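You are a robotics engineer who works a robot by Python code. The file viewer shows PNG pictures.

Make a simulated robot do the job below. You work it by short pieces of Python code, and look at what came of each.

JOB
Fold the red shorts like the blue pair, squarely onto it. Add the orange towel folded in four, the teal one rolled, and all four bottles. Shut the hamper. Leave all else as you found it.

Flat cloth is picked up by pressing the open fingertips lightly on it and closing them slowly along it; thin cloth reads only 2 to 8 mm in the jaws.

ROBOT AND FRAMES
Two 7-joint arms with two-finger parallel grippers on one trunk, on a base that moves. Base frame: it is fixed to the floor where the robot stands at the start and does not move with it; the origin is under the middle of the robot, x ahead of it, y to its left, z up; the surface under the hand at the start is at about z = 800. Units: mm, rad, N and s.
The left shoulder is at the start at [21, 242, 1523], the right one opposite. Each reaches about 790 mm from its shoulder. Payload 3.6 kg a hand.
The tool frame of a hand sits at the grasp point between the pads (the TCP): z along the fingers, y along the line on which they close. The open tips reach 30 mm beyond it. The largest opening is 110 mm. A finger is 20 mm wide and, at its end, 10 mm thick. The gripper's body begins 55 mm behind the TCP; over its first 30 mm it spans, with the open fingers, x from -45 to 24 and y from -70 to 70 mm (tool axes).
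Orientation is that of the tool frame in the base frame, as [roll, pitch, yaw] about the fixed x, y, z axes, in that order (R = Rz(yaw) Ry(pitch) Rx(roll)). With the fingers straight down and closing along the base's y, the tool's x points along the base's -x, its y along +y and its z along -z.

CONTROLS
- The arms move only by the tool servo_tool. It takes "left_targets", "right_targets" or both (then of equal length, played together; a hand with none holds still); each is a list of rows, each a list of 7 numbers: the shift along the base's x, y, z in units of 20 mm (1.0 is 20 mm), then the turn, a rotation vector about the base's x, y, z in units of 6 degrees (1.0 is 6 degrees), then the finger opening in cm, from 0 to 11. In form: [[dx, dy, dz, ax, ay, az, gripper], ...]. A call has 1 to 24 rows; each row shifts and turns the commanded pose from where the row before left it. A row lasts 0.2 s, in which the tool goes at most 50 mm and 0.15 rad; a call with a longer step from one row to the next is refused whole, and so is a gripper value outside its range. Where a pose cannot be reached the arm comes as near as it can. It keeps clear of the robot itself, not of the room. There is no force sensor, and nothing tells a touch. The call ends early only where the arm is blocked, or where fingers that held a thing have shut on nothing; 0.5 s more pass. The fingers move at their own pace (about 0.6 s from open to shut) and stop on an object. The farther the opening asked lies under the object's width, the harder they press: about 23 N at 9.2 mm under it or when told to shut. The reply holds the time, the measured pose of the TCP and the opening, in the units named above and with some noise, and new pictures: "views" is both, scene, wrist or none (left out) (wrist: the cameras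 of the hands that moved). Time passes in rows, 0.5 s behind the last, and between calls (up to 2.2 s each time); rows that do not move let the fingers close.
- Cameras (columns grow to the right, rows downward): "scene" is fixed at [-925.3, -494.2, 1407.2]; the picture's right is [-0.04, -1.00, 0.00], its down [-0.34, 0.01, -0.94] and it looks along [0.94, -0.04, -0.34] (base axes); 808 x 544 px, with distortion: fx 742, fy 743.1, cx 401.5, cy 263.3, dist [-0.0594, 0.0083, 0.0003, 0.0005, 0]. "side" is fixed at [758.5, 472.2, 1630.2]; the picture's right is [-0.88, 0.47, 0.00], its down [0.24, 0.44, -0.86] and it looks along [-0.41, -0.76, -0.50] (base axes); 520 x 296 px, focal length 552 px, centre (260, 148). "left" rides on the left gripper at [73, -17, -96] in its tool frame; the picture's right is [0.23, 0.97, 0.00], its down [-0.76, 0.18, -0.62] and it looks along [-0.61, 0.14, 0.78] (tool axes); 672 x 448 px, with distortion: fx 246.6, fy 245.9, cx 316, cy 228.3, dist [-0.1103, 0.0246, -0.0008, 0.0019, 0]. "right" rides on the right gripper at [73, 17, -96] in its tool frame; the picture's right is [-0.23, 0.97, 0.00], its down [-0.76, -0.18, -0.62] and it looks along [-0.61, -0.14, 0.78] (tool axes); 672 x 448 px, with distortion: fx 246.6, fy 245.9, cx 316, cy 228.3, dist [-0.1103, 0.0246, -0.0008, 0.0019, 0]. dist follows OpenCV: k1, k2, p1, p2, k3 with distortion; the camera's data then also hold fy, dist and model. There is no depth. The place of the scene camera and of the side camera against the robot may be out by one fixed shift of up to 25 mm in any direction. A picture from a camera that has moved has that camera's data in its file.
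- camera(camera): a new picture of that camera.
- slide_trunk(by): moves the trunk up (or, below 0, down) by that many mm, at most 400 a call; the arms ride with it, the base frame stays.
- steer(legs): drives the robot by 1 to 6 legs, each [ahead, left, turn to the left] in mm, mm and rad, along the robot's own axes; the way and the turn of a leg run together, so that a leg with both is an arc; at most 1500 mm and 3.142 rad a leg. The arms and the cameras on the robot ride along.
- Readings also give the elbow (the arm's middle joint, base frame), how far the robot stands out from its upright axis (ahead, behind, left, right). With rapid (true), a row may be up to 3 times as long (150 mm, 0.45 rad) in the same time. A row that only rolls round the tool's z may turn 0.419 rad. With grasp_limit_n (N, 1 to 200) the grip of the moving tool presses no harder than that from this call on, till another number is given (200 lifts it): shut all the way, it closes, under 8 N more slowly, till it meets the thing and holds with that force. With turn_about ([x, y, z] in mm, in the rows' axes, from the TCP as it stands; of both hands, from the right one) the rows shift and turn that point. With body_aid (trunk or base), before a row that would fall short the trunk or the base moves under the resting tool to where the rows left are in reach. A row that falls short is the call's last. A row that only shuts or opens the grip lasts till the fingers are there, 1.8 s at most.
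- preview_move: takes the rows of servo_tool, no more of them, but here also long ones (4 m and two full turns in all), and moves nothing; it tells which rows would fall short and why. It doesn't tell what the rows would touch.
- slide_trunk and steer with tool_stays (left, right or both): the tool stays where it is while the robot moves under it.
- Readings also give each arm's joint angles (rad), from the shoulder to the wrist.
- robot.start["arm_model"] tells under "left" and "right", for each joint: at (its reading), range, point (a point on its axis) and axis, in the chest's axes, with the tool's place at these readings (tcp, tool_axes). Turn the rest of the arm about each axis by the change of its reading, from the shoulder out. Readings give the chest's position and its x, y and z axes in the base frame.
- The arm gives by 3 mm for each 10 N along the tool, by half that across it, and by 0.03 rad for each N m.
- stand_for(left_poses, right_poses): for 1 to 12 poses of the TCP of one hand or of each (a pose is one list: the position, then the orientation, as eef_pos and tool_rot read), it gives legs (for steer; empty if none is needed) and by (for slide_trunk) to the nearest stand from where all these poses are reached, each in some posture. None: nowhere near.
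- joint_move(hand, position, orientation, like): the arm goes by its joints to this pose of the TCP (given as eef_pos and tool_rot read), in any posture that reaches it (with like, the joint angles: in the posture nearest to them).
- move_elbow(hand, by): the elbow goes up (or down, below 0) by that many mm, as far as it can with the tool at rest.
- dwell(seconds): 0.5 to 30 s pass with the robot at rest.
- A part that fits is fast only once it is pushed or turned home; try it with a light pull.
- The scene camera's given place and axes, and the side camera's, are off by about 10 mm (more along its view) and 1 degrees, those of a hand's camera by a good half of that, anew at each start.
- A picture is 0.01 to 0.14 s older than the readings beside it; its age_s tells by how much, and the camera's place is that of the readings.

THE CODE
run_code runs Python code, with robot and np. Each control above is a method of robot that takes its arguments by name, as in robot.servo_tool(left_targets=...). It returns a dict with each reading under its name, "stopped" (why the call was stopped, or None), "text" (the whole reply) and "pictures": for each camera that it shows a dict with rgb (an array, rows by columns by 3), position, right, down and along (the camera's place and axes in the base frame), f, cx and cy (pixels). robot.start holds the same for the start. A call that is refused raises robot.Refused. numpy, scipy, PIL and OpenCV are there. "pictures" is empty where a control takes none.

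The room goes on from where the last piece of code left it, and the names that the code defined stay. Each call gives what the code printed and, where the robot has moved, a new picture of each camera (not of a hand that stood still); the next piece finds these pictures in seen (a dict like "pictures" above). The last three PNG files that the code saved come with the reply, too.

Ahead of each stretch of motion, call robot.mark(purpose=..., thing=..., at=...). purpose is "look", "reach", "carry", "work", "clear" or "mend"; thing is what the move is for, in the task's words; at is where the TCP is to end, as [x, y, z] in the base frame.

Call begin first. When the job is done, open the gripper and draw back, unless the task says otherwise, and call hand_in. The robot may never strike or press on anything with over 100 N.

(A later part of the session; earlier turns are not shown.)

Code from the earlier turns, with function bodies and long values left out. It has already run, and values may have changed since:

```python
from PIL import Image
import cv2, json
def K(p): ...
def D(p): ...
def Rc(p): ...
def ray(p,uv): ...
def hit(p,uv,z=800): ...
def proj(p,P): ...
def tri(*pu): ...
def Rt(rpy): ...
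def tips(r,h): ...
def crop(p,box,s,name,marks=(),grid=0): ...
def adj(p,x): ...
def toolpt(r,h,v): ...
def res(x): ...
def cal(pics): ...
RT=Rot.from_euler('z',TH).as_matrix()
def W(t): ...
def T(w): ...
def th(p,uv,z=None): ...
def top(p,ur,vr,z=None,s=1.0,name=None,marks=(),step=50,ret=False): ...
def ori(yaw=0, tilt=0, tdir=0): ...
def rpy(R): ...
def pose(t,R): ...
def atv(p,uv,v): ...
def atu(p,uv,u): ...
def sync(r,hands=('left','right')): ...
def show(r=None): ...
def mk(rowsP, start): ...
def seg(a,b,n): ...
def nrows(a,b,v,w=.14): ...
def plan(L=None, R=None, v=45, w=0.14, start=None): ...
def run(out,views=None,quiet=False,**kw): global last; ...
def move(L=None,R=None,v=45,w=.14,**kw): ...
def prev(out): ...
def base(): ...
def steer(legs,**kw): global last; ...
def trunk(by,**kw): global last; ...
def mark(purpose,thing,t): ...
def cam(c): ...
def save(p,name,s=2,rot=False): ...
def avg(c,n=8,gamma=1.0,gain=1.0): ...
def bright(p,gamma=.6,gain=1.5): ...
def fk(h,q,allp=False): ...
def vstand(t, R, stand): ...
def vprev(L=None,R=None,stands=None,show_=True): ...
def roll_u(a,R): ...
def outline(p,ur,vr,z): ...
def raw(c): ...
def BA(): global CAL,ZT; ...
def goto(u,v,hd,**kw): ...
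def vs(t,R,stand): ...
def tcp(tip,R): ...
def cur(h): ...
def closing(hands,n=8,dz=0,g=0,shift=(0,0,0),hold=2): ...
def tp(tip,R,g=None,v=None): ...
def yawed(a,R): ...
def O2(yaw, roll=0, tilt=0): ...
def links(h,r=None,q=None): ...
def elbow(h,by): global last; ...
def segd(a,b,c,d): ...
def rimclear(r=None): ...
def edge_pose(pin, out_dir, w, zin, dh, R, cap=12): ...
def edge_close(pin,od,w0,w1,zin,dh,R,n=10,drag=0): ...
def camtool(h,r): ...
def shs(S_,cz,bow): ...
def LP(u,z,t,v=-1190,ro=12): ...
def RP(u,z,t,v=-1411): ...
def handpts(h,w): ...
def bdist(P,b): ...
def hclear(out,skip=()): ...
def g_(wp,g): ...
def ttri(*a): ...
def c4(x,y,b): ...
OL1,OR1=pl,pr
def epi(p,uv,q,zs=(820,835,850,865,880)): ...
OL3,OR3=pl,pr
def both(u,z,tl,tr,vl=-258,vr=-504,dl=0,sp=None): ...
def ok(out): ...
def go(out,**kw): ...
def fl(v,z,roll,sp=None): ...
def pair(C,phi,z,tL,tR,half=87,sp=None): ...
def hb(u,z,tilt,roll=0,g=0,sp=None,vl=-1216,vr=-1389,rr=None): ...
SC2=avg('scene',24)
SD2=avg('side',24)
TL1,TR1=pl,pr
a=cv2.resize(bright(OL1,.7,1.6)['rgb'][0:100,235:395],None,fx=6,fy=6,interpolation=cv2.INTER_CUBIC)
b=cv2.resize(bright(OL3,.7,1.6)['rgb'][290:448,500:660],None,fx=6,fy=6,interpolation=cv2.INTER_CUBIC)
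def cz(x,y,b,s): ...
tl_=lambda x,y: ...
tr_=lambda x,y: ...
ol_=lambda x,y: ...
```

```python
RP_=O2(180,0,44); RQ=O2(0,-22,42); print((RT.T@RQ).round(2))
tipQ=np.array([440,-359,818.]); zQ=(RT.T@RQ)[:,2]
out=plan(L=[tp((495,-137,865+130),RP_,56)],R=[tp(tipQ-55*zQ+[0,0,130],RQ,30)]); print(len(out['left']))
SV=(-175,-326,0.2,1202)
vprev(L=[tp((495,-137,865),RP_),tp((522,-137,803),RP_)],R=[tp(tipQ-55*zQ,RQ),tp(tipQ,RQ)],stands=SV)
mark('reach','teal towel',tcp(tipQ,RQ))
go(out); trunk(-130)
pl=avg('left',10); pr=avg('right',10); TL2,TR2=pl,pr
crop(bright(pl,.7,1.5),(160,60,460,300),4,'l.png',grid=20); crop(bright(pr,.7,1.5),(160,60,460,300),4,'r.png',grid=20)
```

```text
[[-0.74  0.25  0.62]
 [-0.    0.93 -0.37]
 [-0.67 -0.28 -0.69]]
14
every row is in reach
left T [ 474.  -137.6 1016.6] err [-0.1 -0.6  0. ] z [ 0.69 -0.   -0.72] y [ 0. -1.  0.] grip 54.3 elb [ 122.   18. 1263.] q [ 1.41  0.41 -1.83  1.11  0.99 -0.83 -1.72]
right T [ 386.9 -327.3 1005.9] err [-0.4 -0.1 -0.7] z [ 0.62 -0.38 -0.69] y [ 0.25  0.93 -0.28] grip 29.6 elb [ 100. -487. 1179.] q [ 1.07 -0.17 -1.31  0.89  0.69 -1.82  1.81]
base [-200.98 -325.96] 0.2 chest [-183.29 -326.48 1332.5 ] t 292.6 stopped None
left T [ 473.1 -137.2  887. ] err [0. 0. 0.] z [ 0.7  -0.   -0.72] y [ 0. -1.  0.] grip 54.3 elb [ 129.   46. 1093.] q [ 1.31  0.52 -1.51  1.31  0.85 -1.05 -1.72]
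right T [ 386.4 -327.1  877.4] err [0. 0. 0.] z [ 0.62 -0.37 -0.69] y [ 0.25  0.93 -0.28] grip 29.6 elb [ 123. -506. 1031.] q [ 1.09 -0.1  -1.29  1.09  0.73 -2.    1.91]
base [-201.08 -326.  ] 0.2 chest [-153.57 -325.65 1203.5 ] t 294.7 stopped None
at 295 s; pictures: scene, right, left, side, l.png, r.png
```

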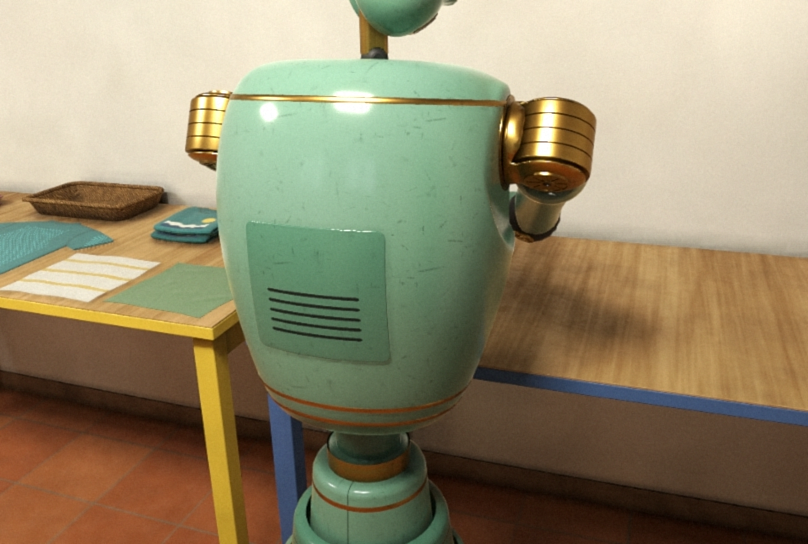

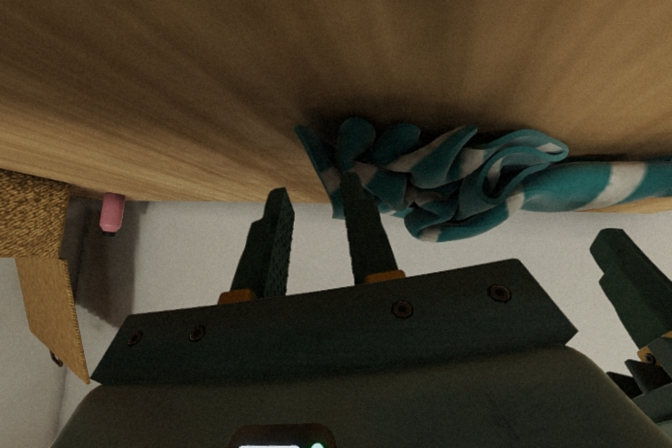

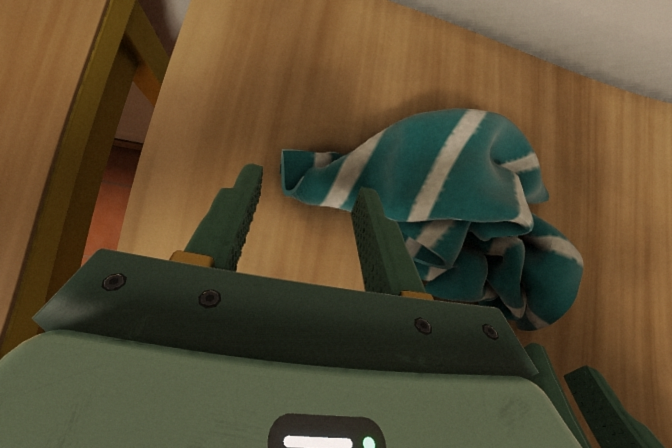

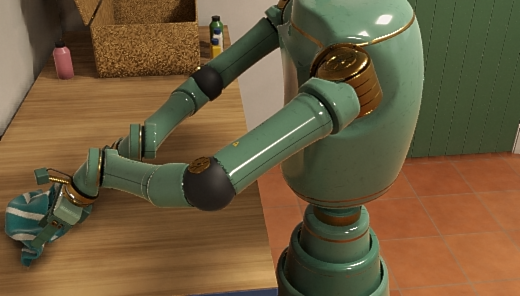

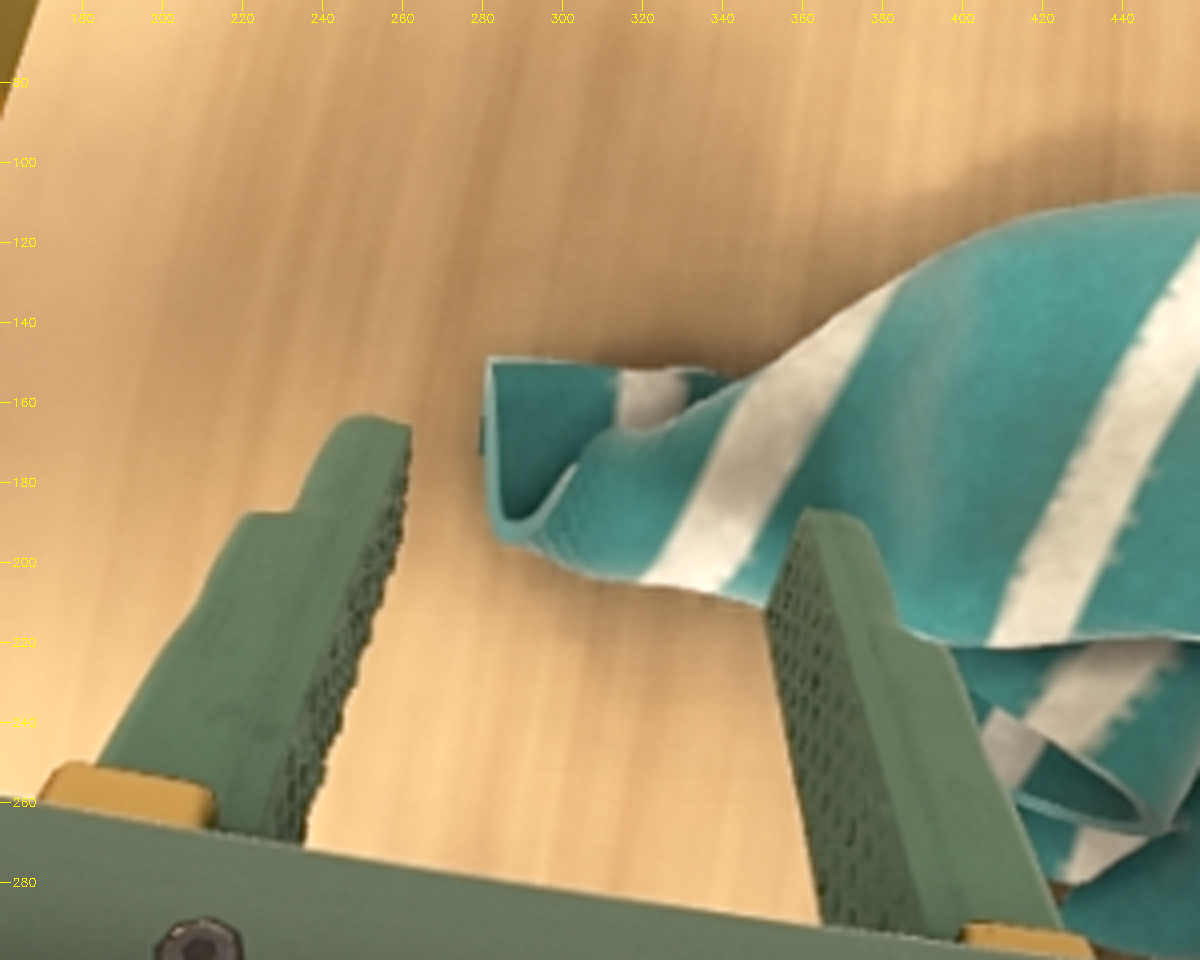

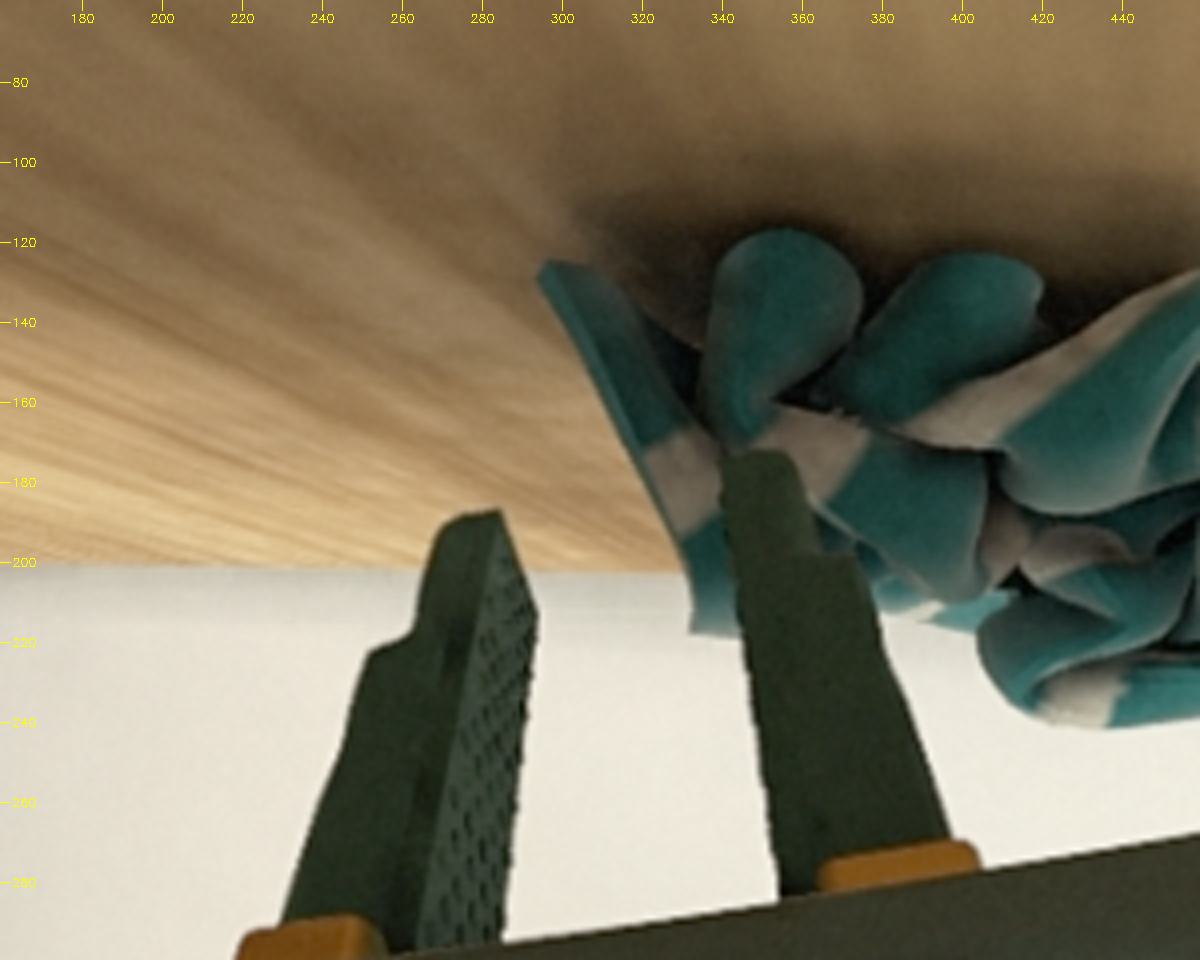

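```python
b2=(160,60); r2=lambda x,y:(TR2,c4(x,y,b2)); l2=lambda x,y:(TL2,c4(x,y,b2))
Q,e=ttri(r2(548,268),tr_(912,102),ol_(705,542)); print('Q',Q,e)
Qs,e=ttri(r2(640,452),tr_(835,268),ol_(650,440)); print('stripe lo',Qs,e)
print('stripe hi',ttri(r2(677,537),tr_(785,335),ol_(650,385)))
print('pleat1',ttri(r2(790,240),tr_(905,290),ol_(565,452)))
print('pleat right side',[atu(TR2,c4(705,370,b2),u).round() for u in(425,435,445)])
print('flap left face',[atu(TR2,c4(640,310,b2),u).round() for u in(430,440,450)], [atu(TR2,c4(700,420,b2),u).round() for u in(435,445)])
print('P',ttri(l2(487,358),tl_(1040,120)),'bend',ttri(l2(505,540),(SD2,(38.5,254))),'stripe',ttri(l2(618,370),tl_(980,237)))
print(T(TR2['position']))
```

```text
Q [ 419.1 -369.6  803.9] [3.4, 3.2, 5.6]
stripe lo [ 428.8 -349.9  835.3] [1.6, 2.5, 3.4]
stripe hi (array([ 435.4, -344.5,  849. ]), [2.0, 3.2, 4.4])
pleat1 (array([ 427.9, -330.2,  799. ]), [5.3, 3.7, 7.9])
pleat right side [array([[ 425., -336.,  822.]]), array([[ 435., -341.,  818.]]), array([[ 445., -345.,  813.]])]
flap left face [array([[ 430., -352.,  808.]]), array([[ 440., -358.,  802.]]), array([[ 450., -363.,  797.]])] [array([[ 435., -341.,  827.]]), array([[ 445., -345.,  823.]])]
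P (array([ 527.8, -117.2,  832.1]), [0.7, 0.7]) bend (array([ 496.3, -127.6,  820.3]), [2.5, 2.5]) stripe (array([ 531.2, -141. ,  831.8]), [0.4, 0.4])
[ 281.25 -274.75  887.13]
at 295 s; pictures: none, as the robot has not moved
```

```python
print([atu(TR2,c4(*p,b2),u).round(1) for p,u in[((548,268),421),((590,360),424),((618,410),426),((640,452),428)]])
E=atu(TR2,c4(612,400,b2),425.5).ravel(); yQ=(RT.T@RQ)[:,1]; wQ=24
tipQ=E+19*zQ-6.5*yQ; print(E,tipQ)
tipP=np.array([528,-133,810.]); zP=(RT.T@RP_)[:,2]
out=plan(L=[tp(tipP-45*zP+[0,0,12],RP_,46),tp(tipP,RP_,46,12)],R=[tp(tipQ-32*zQ,RQ,wQ),tp(tipQ,RQ,wQ,10)])
assert tipQ[2]>811
go(out)
pl=avg('left',6); pr=avg('right',8)
crop(bright(pl,.7,1.5),(160,60,460,300),4,'l.png',grid=20); crop(bright(pr,.6,2.2),(200,100,420,280),5,'r.png',grid=20)
```

```text
[array([[ 421. , -367. ,  802.3]]), array([[ 424. , -357.8,  819.2]]), array([[ 426. , -352.2,  828. ]]), array([[ 428., -348.,  835.]])]
[ 425.5  -353.29  826.28] [ 435.66 -366.43  815.  ]
left T [ 507.7 -134.1  834.4] err [ 0.5 -1.1  2.8] z [ 0.7  -0.01 -0.72] y [-0.01 -1.    0.  ] grip 46.4 elb [ 139.   -2. 1073.] q [ 1.26  0.35 -1.54  0.93  0.82 -0.78 -1.91]
right T [ 417.  -355.4  835.1] err [-0.  -0.2 -0.6] z [ 0.62 -0.37 -0.69] y [ 0.25  0.93 -0.28] grip 23.6 elb [ 125. -505. 1034.] q [ 1.11 -0.1  -1.36  0.89  0.65 -1.71  1.8 ]
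base [-201.08 -326.  ] 0.2 chest [-153.81 -325.85 1203.4 ] t 296.5 stopped None
at 297 s; pictures: scene, right, left, side, l.png, r.png
```

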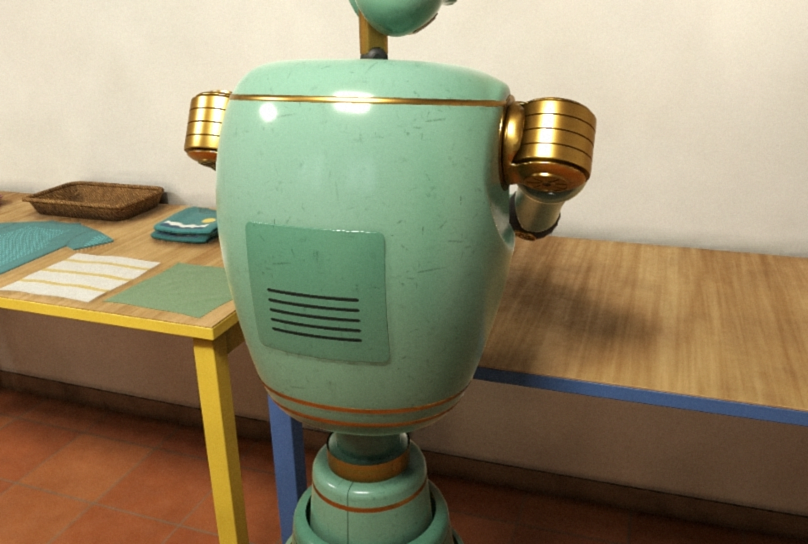

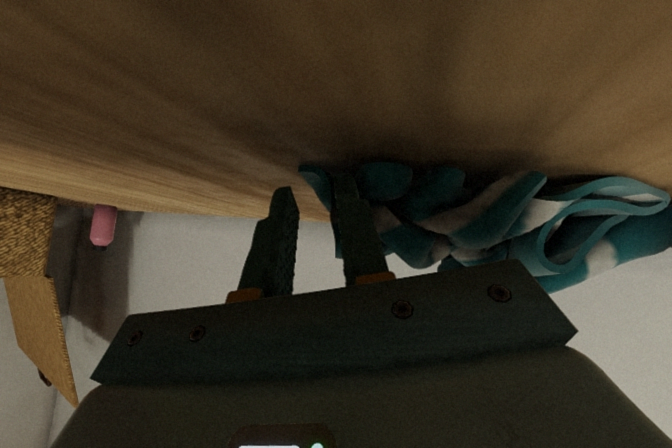

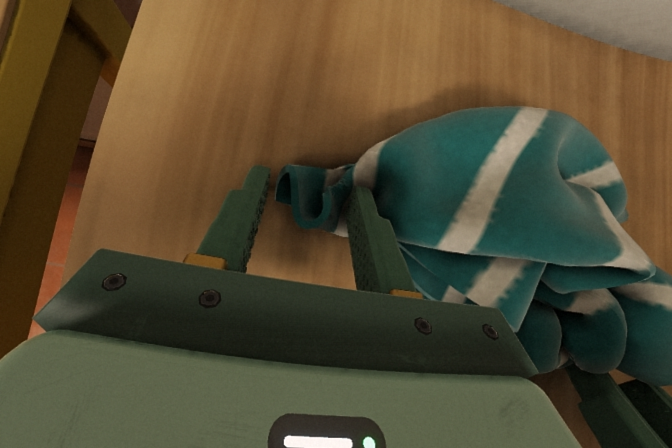

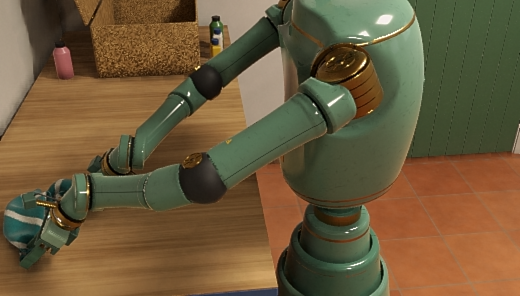

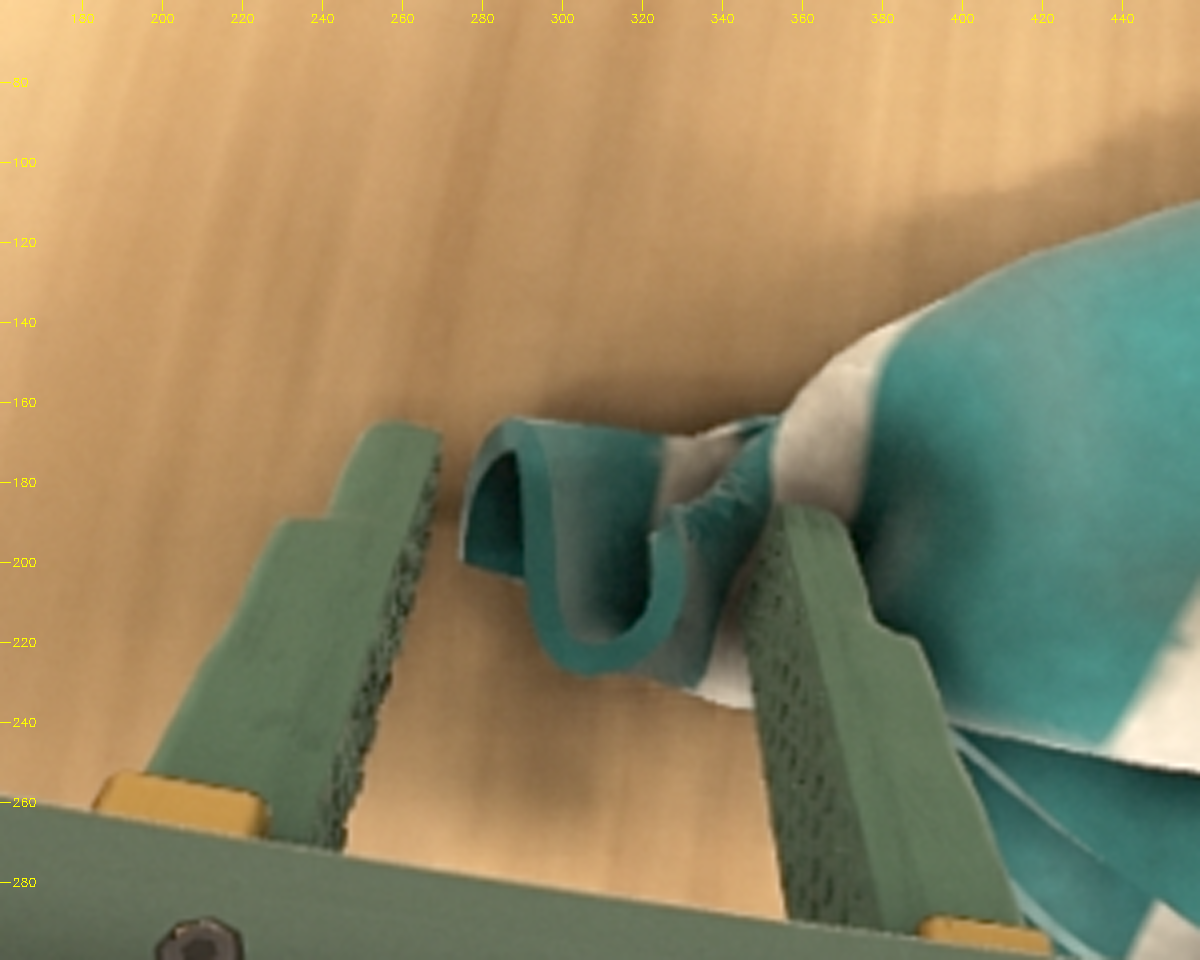

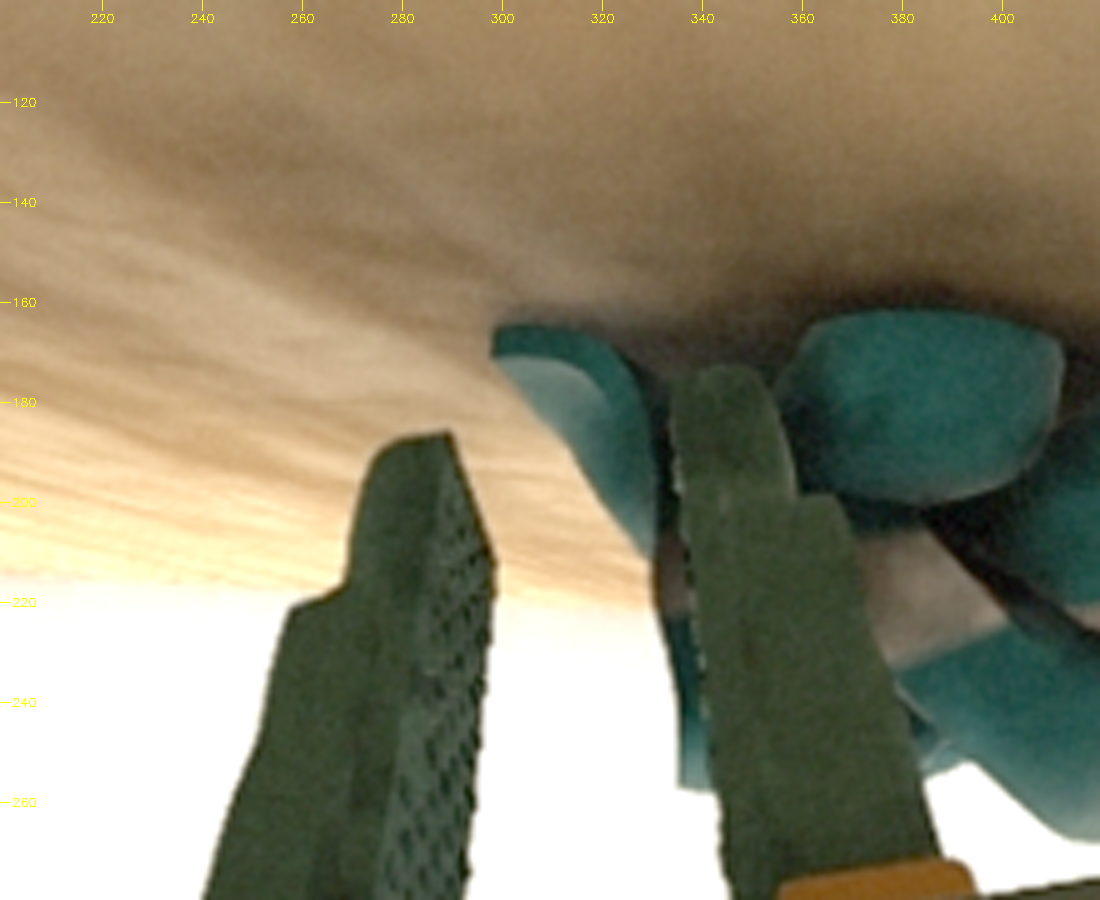

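```python
out=plan(L=[tp(tipP+[0,-2,1.5],RP_,0,.33)],R=[tp(tipQ+6*yQ+[0,0,-1],RQ,0)])
for h in out: out[h]+=[out[h][-1]]*2
print(len(out['left'])); go(out)
pl=avg('left',6); pr=avg('right',8)
crop(bright(pl,.7,1.5),(160,60,460,300),4,'l.png',grid=20); crop(bright(pr,.6,2.2),(200,100,420,280),5,'r.png',grid=20)
```

```text
10
left T [ 508.1 -135.8  834.9] err [ 1.  -0.8  1.8] z [ 0.69 -0.   -0.72] y [-0.01 -1.   -0.  ] grip 9.7 elb [ 139.   -4. 1074.] q [ 1.27  0.35 -1.54  0.93  0.83 -0.8  -1.91]
right T [ 418.  -349.6  832.1] err [-0.5  0.  -0.9] z [ 0.62 -0.37 -0.69] y [ 0.25  0.93 -0.28] grip 2.7 elb [ 124. -498. 1035.] q [ 1.11 -0.13 -1.37  0.84  0.64 -1.68  1.8 ]
base [-200.98 -325.96] 0.2 chest [-153.15 -325.91 1203.3 ] t 300.6 stopped None
at 301 s; pictures: scene, right, left, side, l.png, r.png
```

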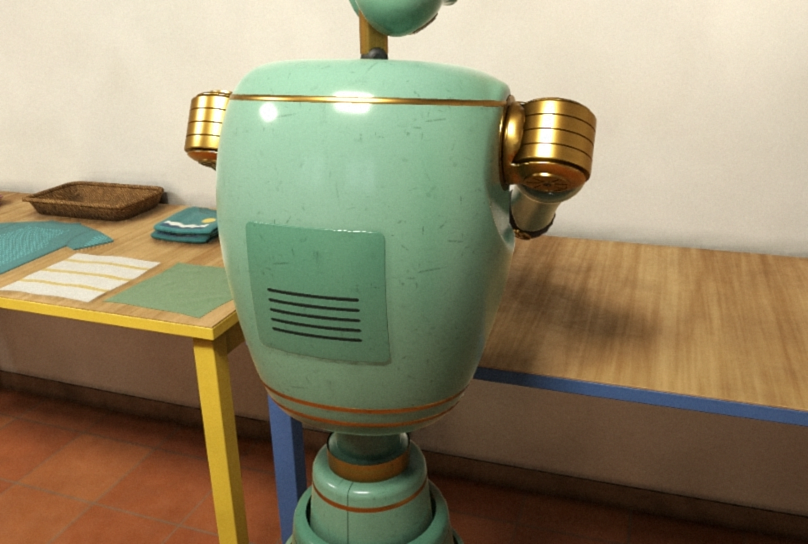

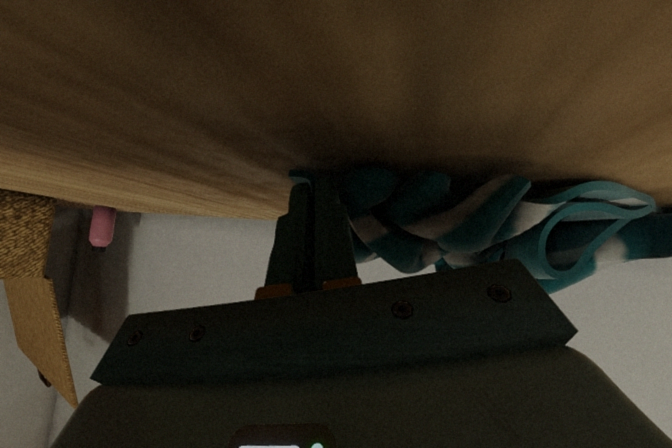

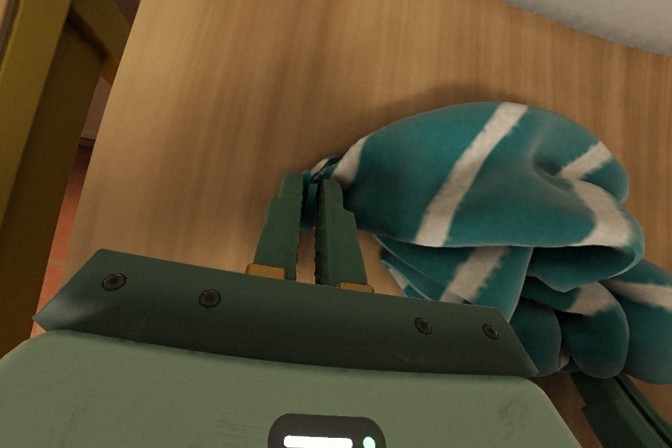

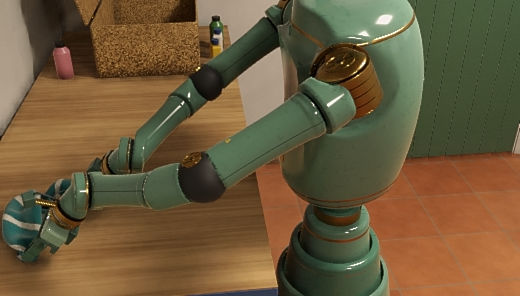

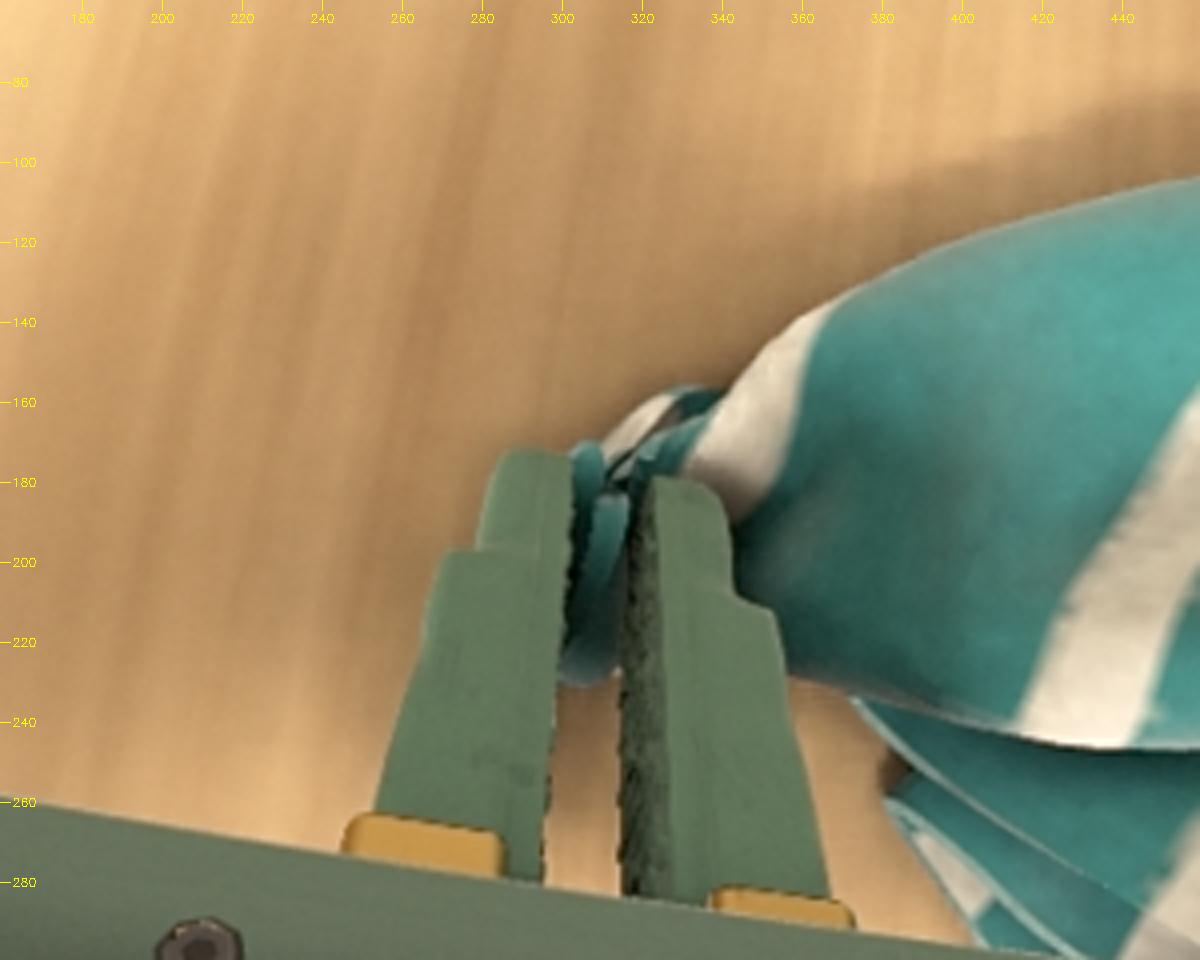

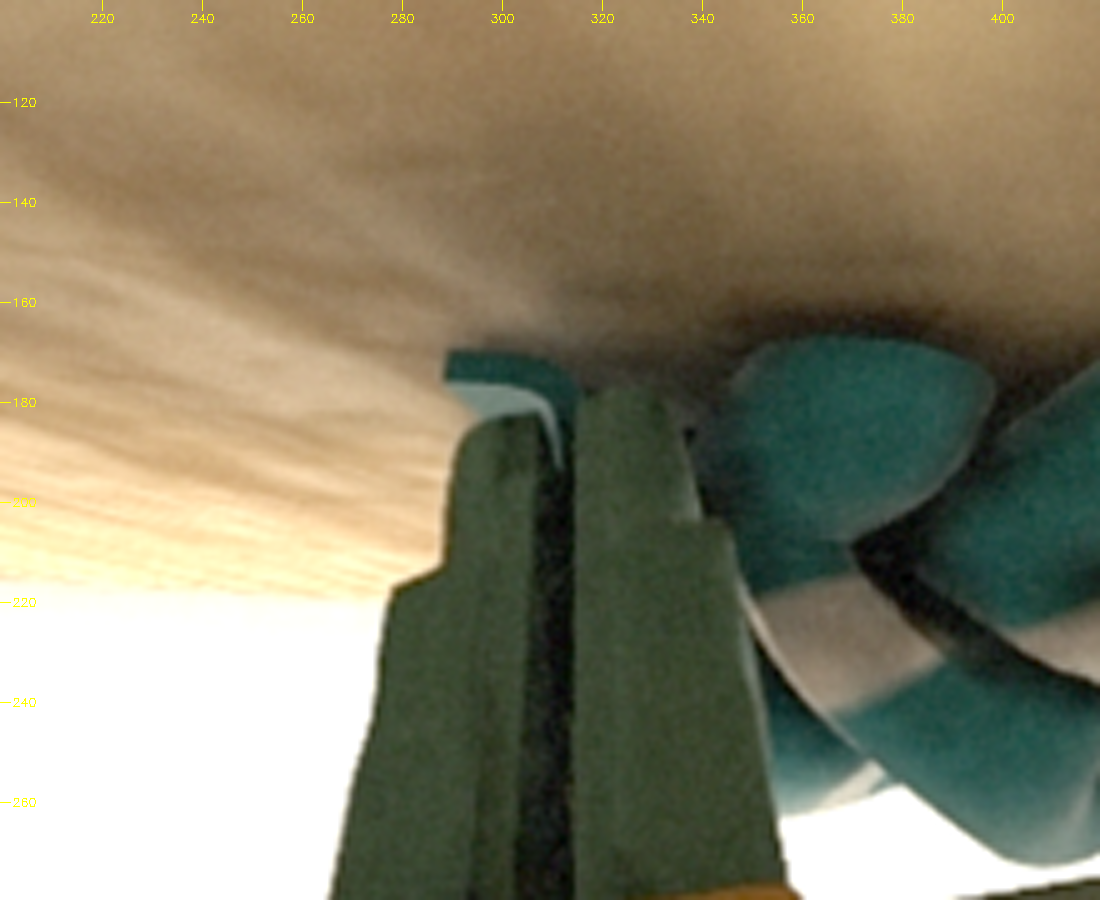

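```python
mark('work','teal towel',(330,-110,1165))
Lw=[tp((500,-132,880),O2(180,-5,42),0),tp((420,-120,960),O2(180,-15,35),0),tp((370,-115,1030),O2(180,-25,30),0)]
Rw=[tp((430,-375,880),O2(10,-12,38),0),tp((400,-430,960),O2(45,0,32),0),tp((370,-485,1030),O2(80,0,28),0)]
out=plan(L=Lw,R=Rw,v=25); print(len(out['left']))
go(out)
pl=avg('left',4); pr=avg('right',4); sd=avg('side',6)
save(bright(pl,.7,1.5),'l.png',1.5); save(bright(pr,.7,1.5),'r.png',1.5); crop(sd,(0,60,220,280),5,'b.png',grid=20)
```

```text
13
left T [ 357.  -102.7 1053. ] err [ 0.6 -0.4 -0.5] z [ 0.45 -0.42 -0.79] y [-0.21 -0.91  0.36] grip 8.4 elb [  53.  166. 1177.] q [ 1.55  1.   -1.36  1.84  1.79 -1.18 -2.12]
right T [ 356.  -485.5 1055.6] err [ 0.  -0.5 -0.9] z [ 0.47  0.   -0.88] y [-0.87  0.18 -0.46] grip 2.7 elb [ 131. -728. 1141.] q [ 1.44  0.63 -1.15  1.85  1.67 -2.04  0.37]
base [-200.98 -325.96] 0.2 chest [-152.67 -326.05 1203.1 ] t 303.6 stopped None
at 305 s; pictures: scene, right, left, side, l.png, r.png, b.png
```

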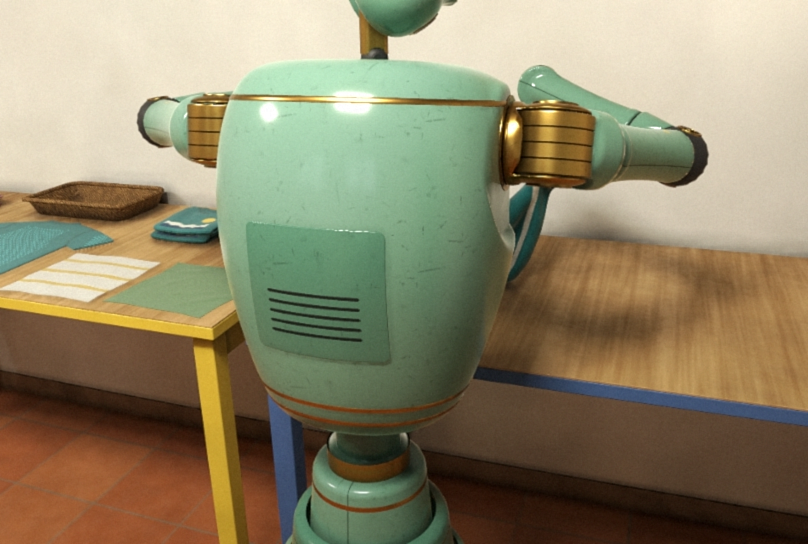

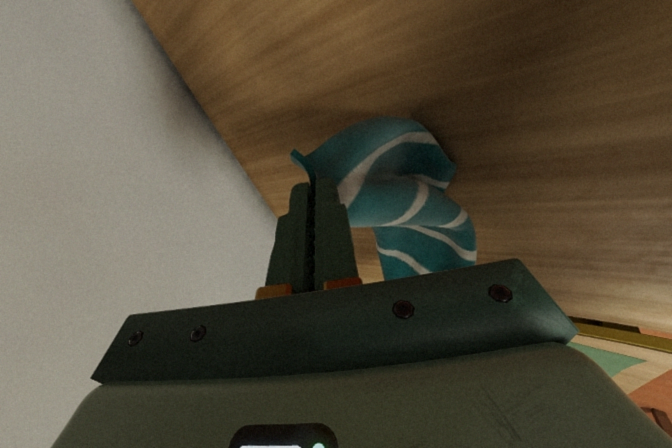

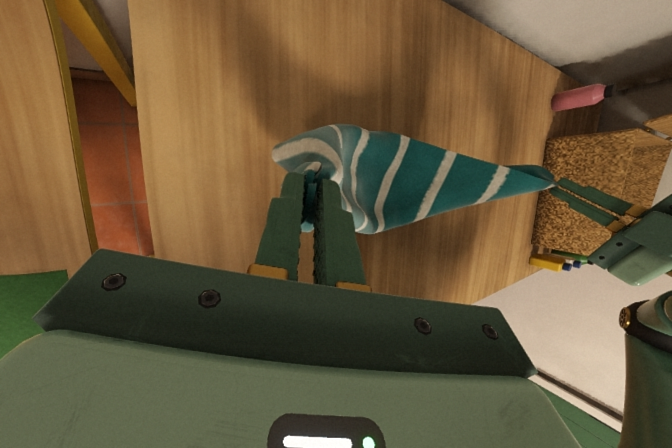

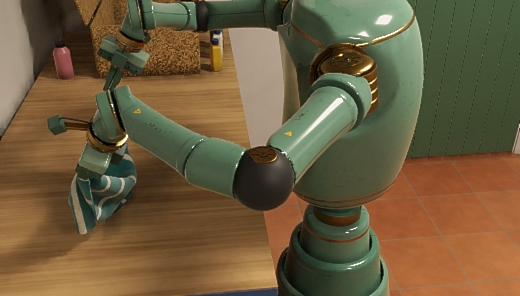

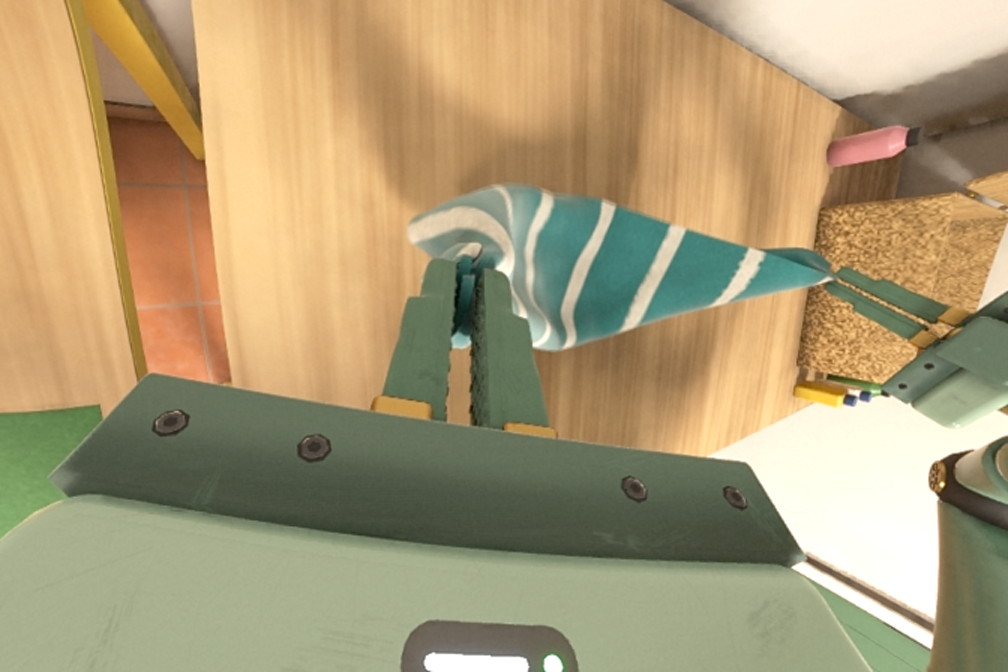

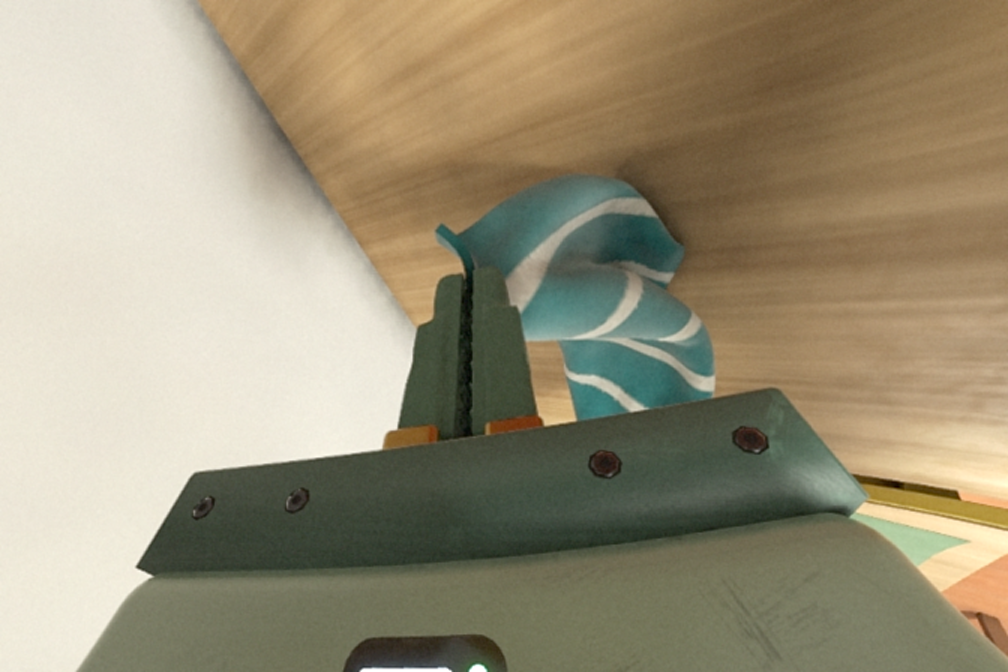

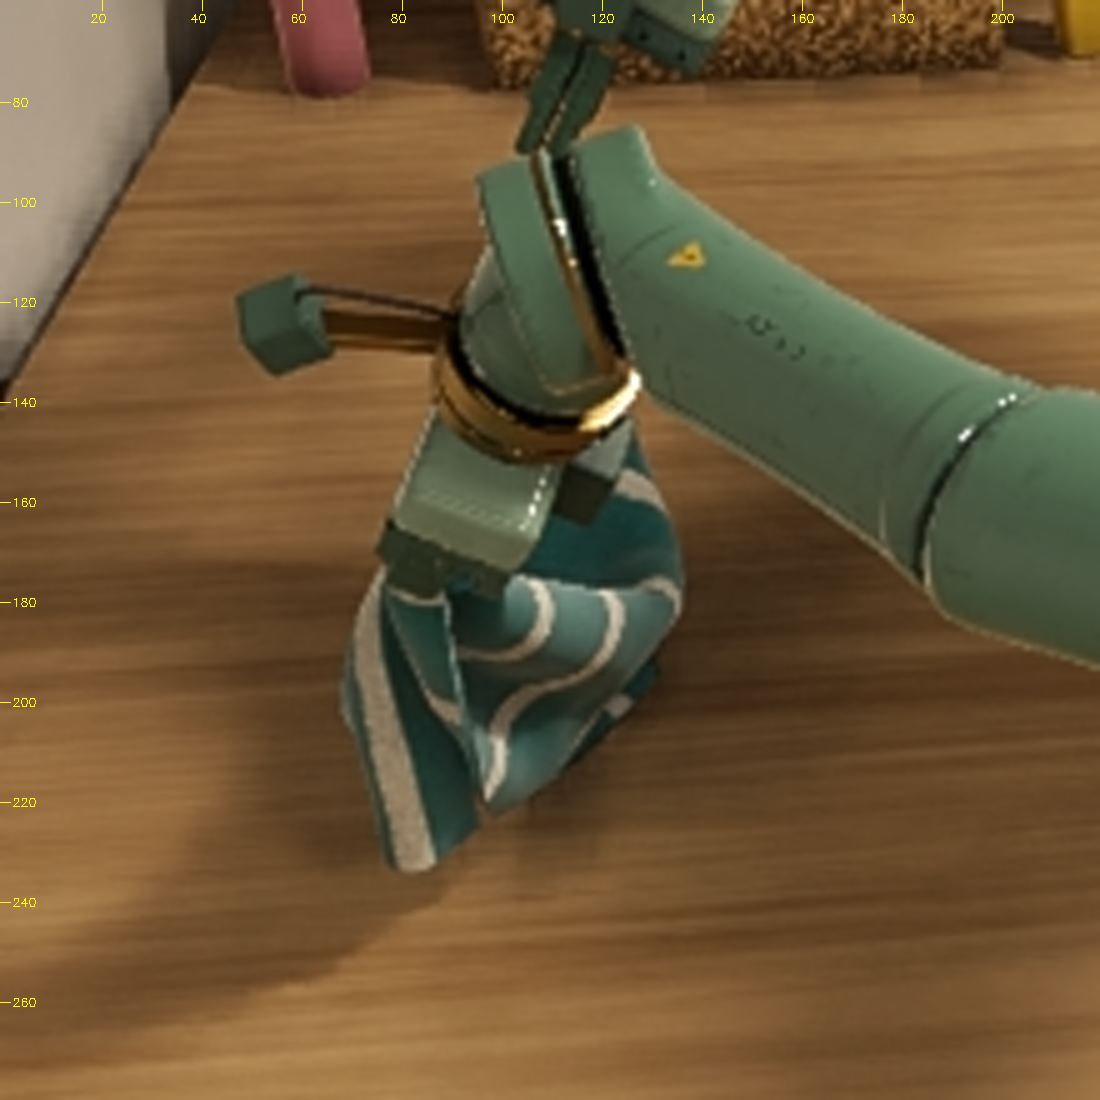

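```python
trunk(130)
pl=avg('left',4); pr=avg('right',4); sd=avg('side',6)
crop(bright(pl,.7,1.5),(240,80,580,280),3,'l.png',grid=20); crop(bright(pr,.7,1.6),(260,60,540,290),4,'r.png',grid=20); crop(sd,(0,30,220,250),5,'b.png',grid=20)
```

```text
left T [ 357.7 -102.6 1181. ] err [0. 0. 0.] z [ 0.45 -0.42 -0.79] y [-0.21 -0.91  0.36] grip 8.4 elb [  41.  142. 1265.] q [ 1.24  0.88 -1.04  1.7   1.76 -1.37 -2.16]
right T [ 357.1 -484.9 1184.6] err [0. 0. 0.] z [ 0.47  0.   -0.88] y [-0.87  0.18 -0.47] grip 2.7 elb [ 109. -722. 1300.] q [ 1.48  0.61 -1.31  1.72  1.63 -1.84  0.25]
base [-200.98 -325.96] 0.2 chest [-182.25 -325.86 1332.3 ] t 306.9 stopped None
at 308 s; pictures: scene, right, left, side, l.png, r.png, b.png
```

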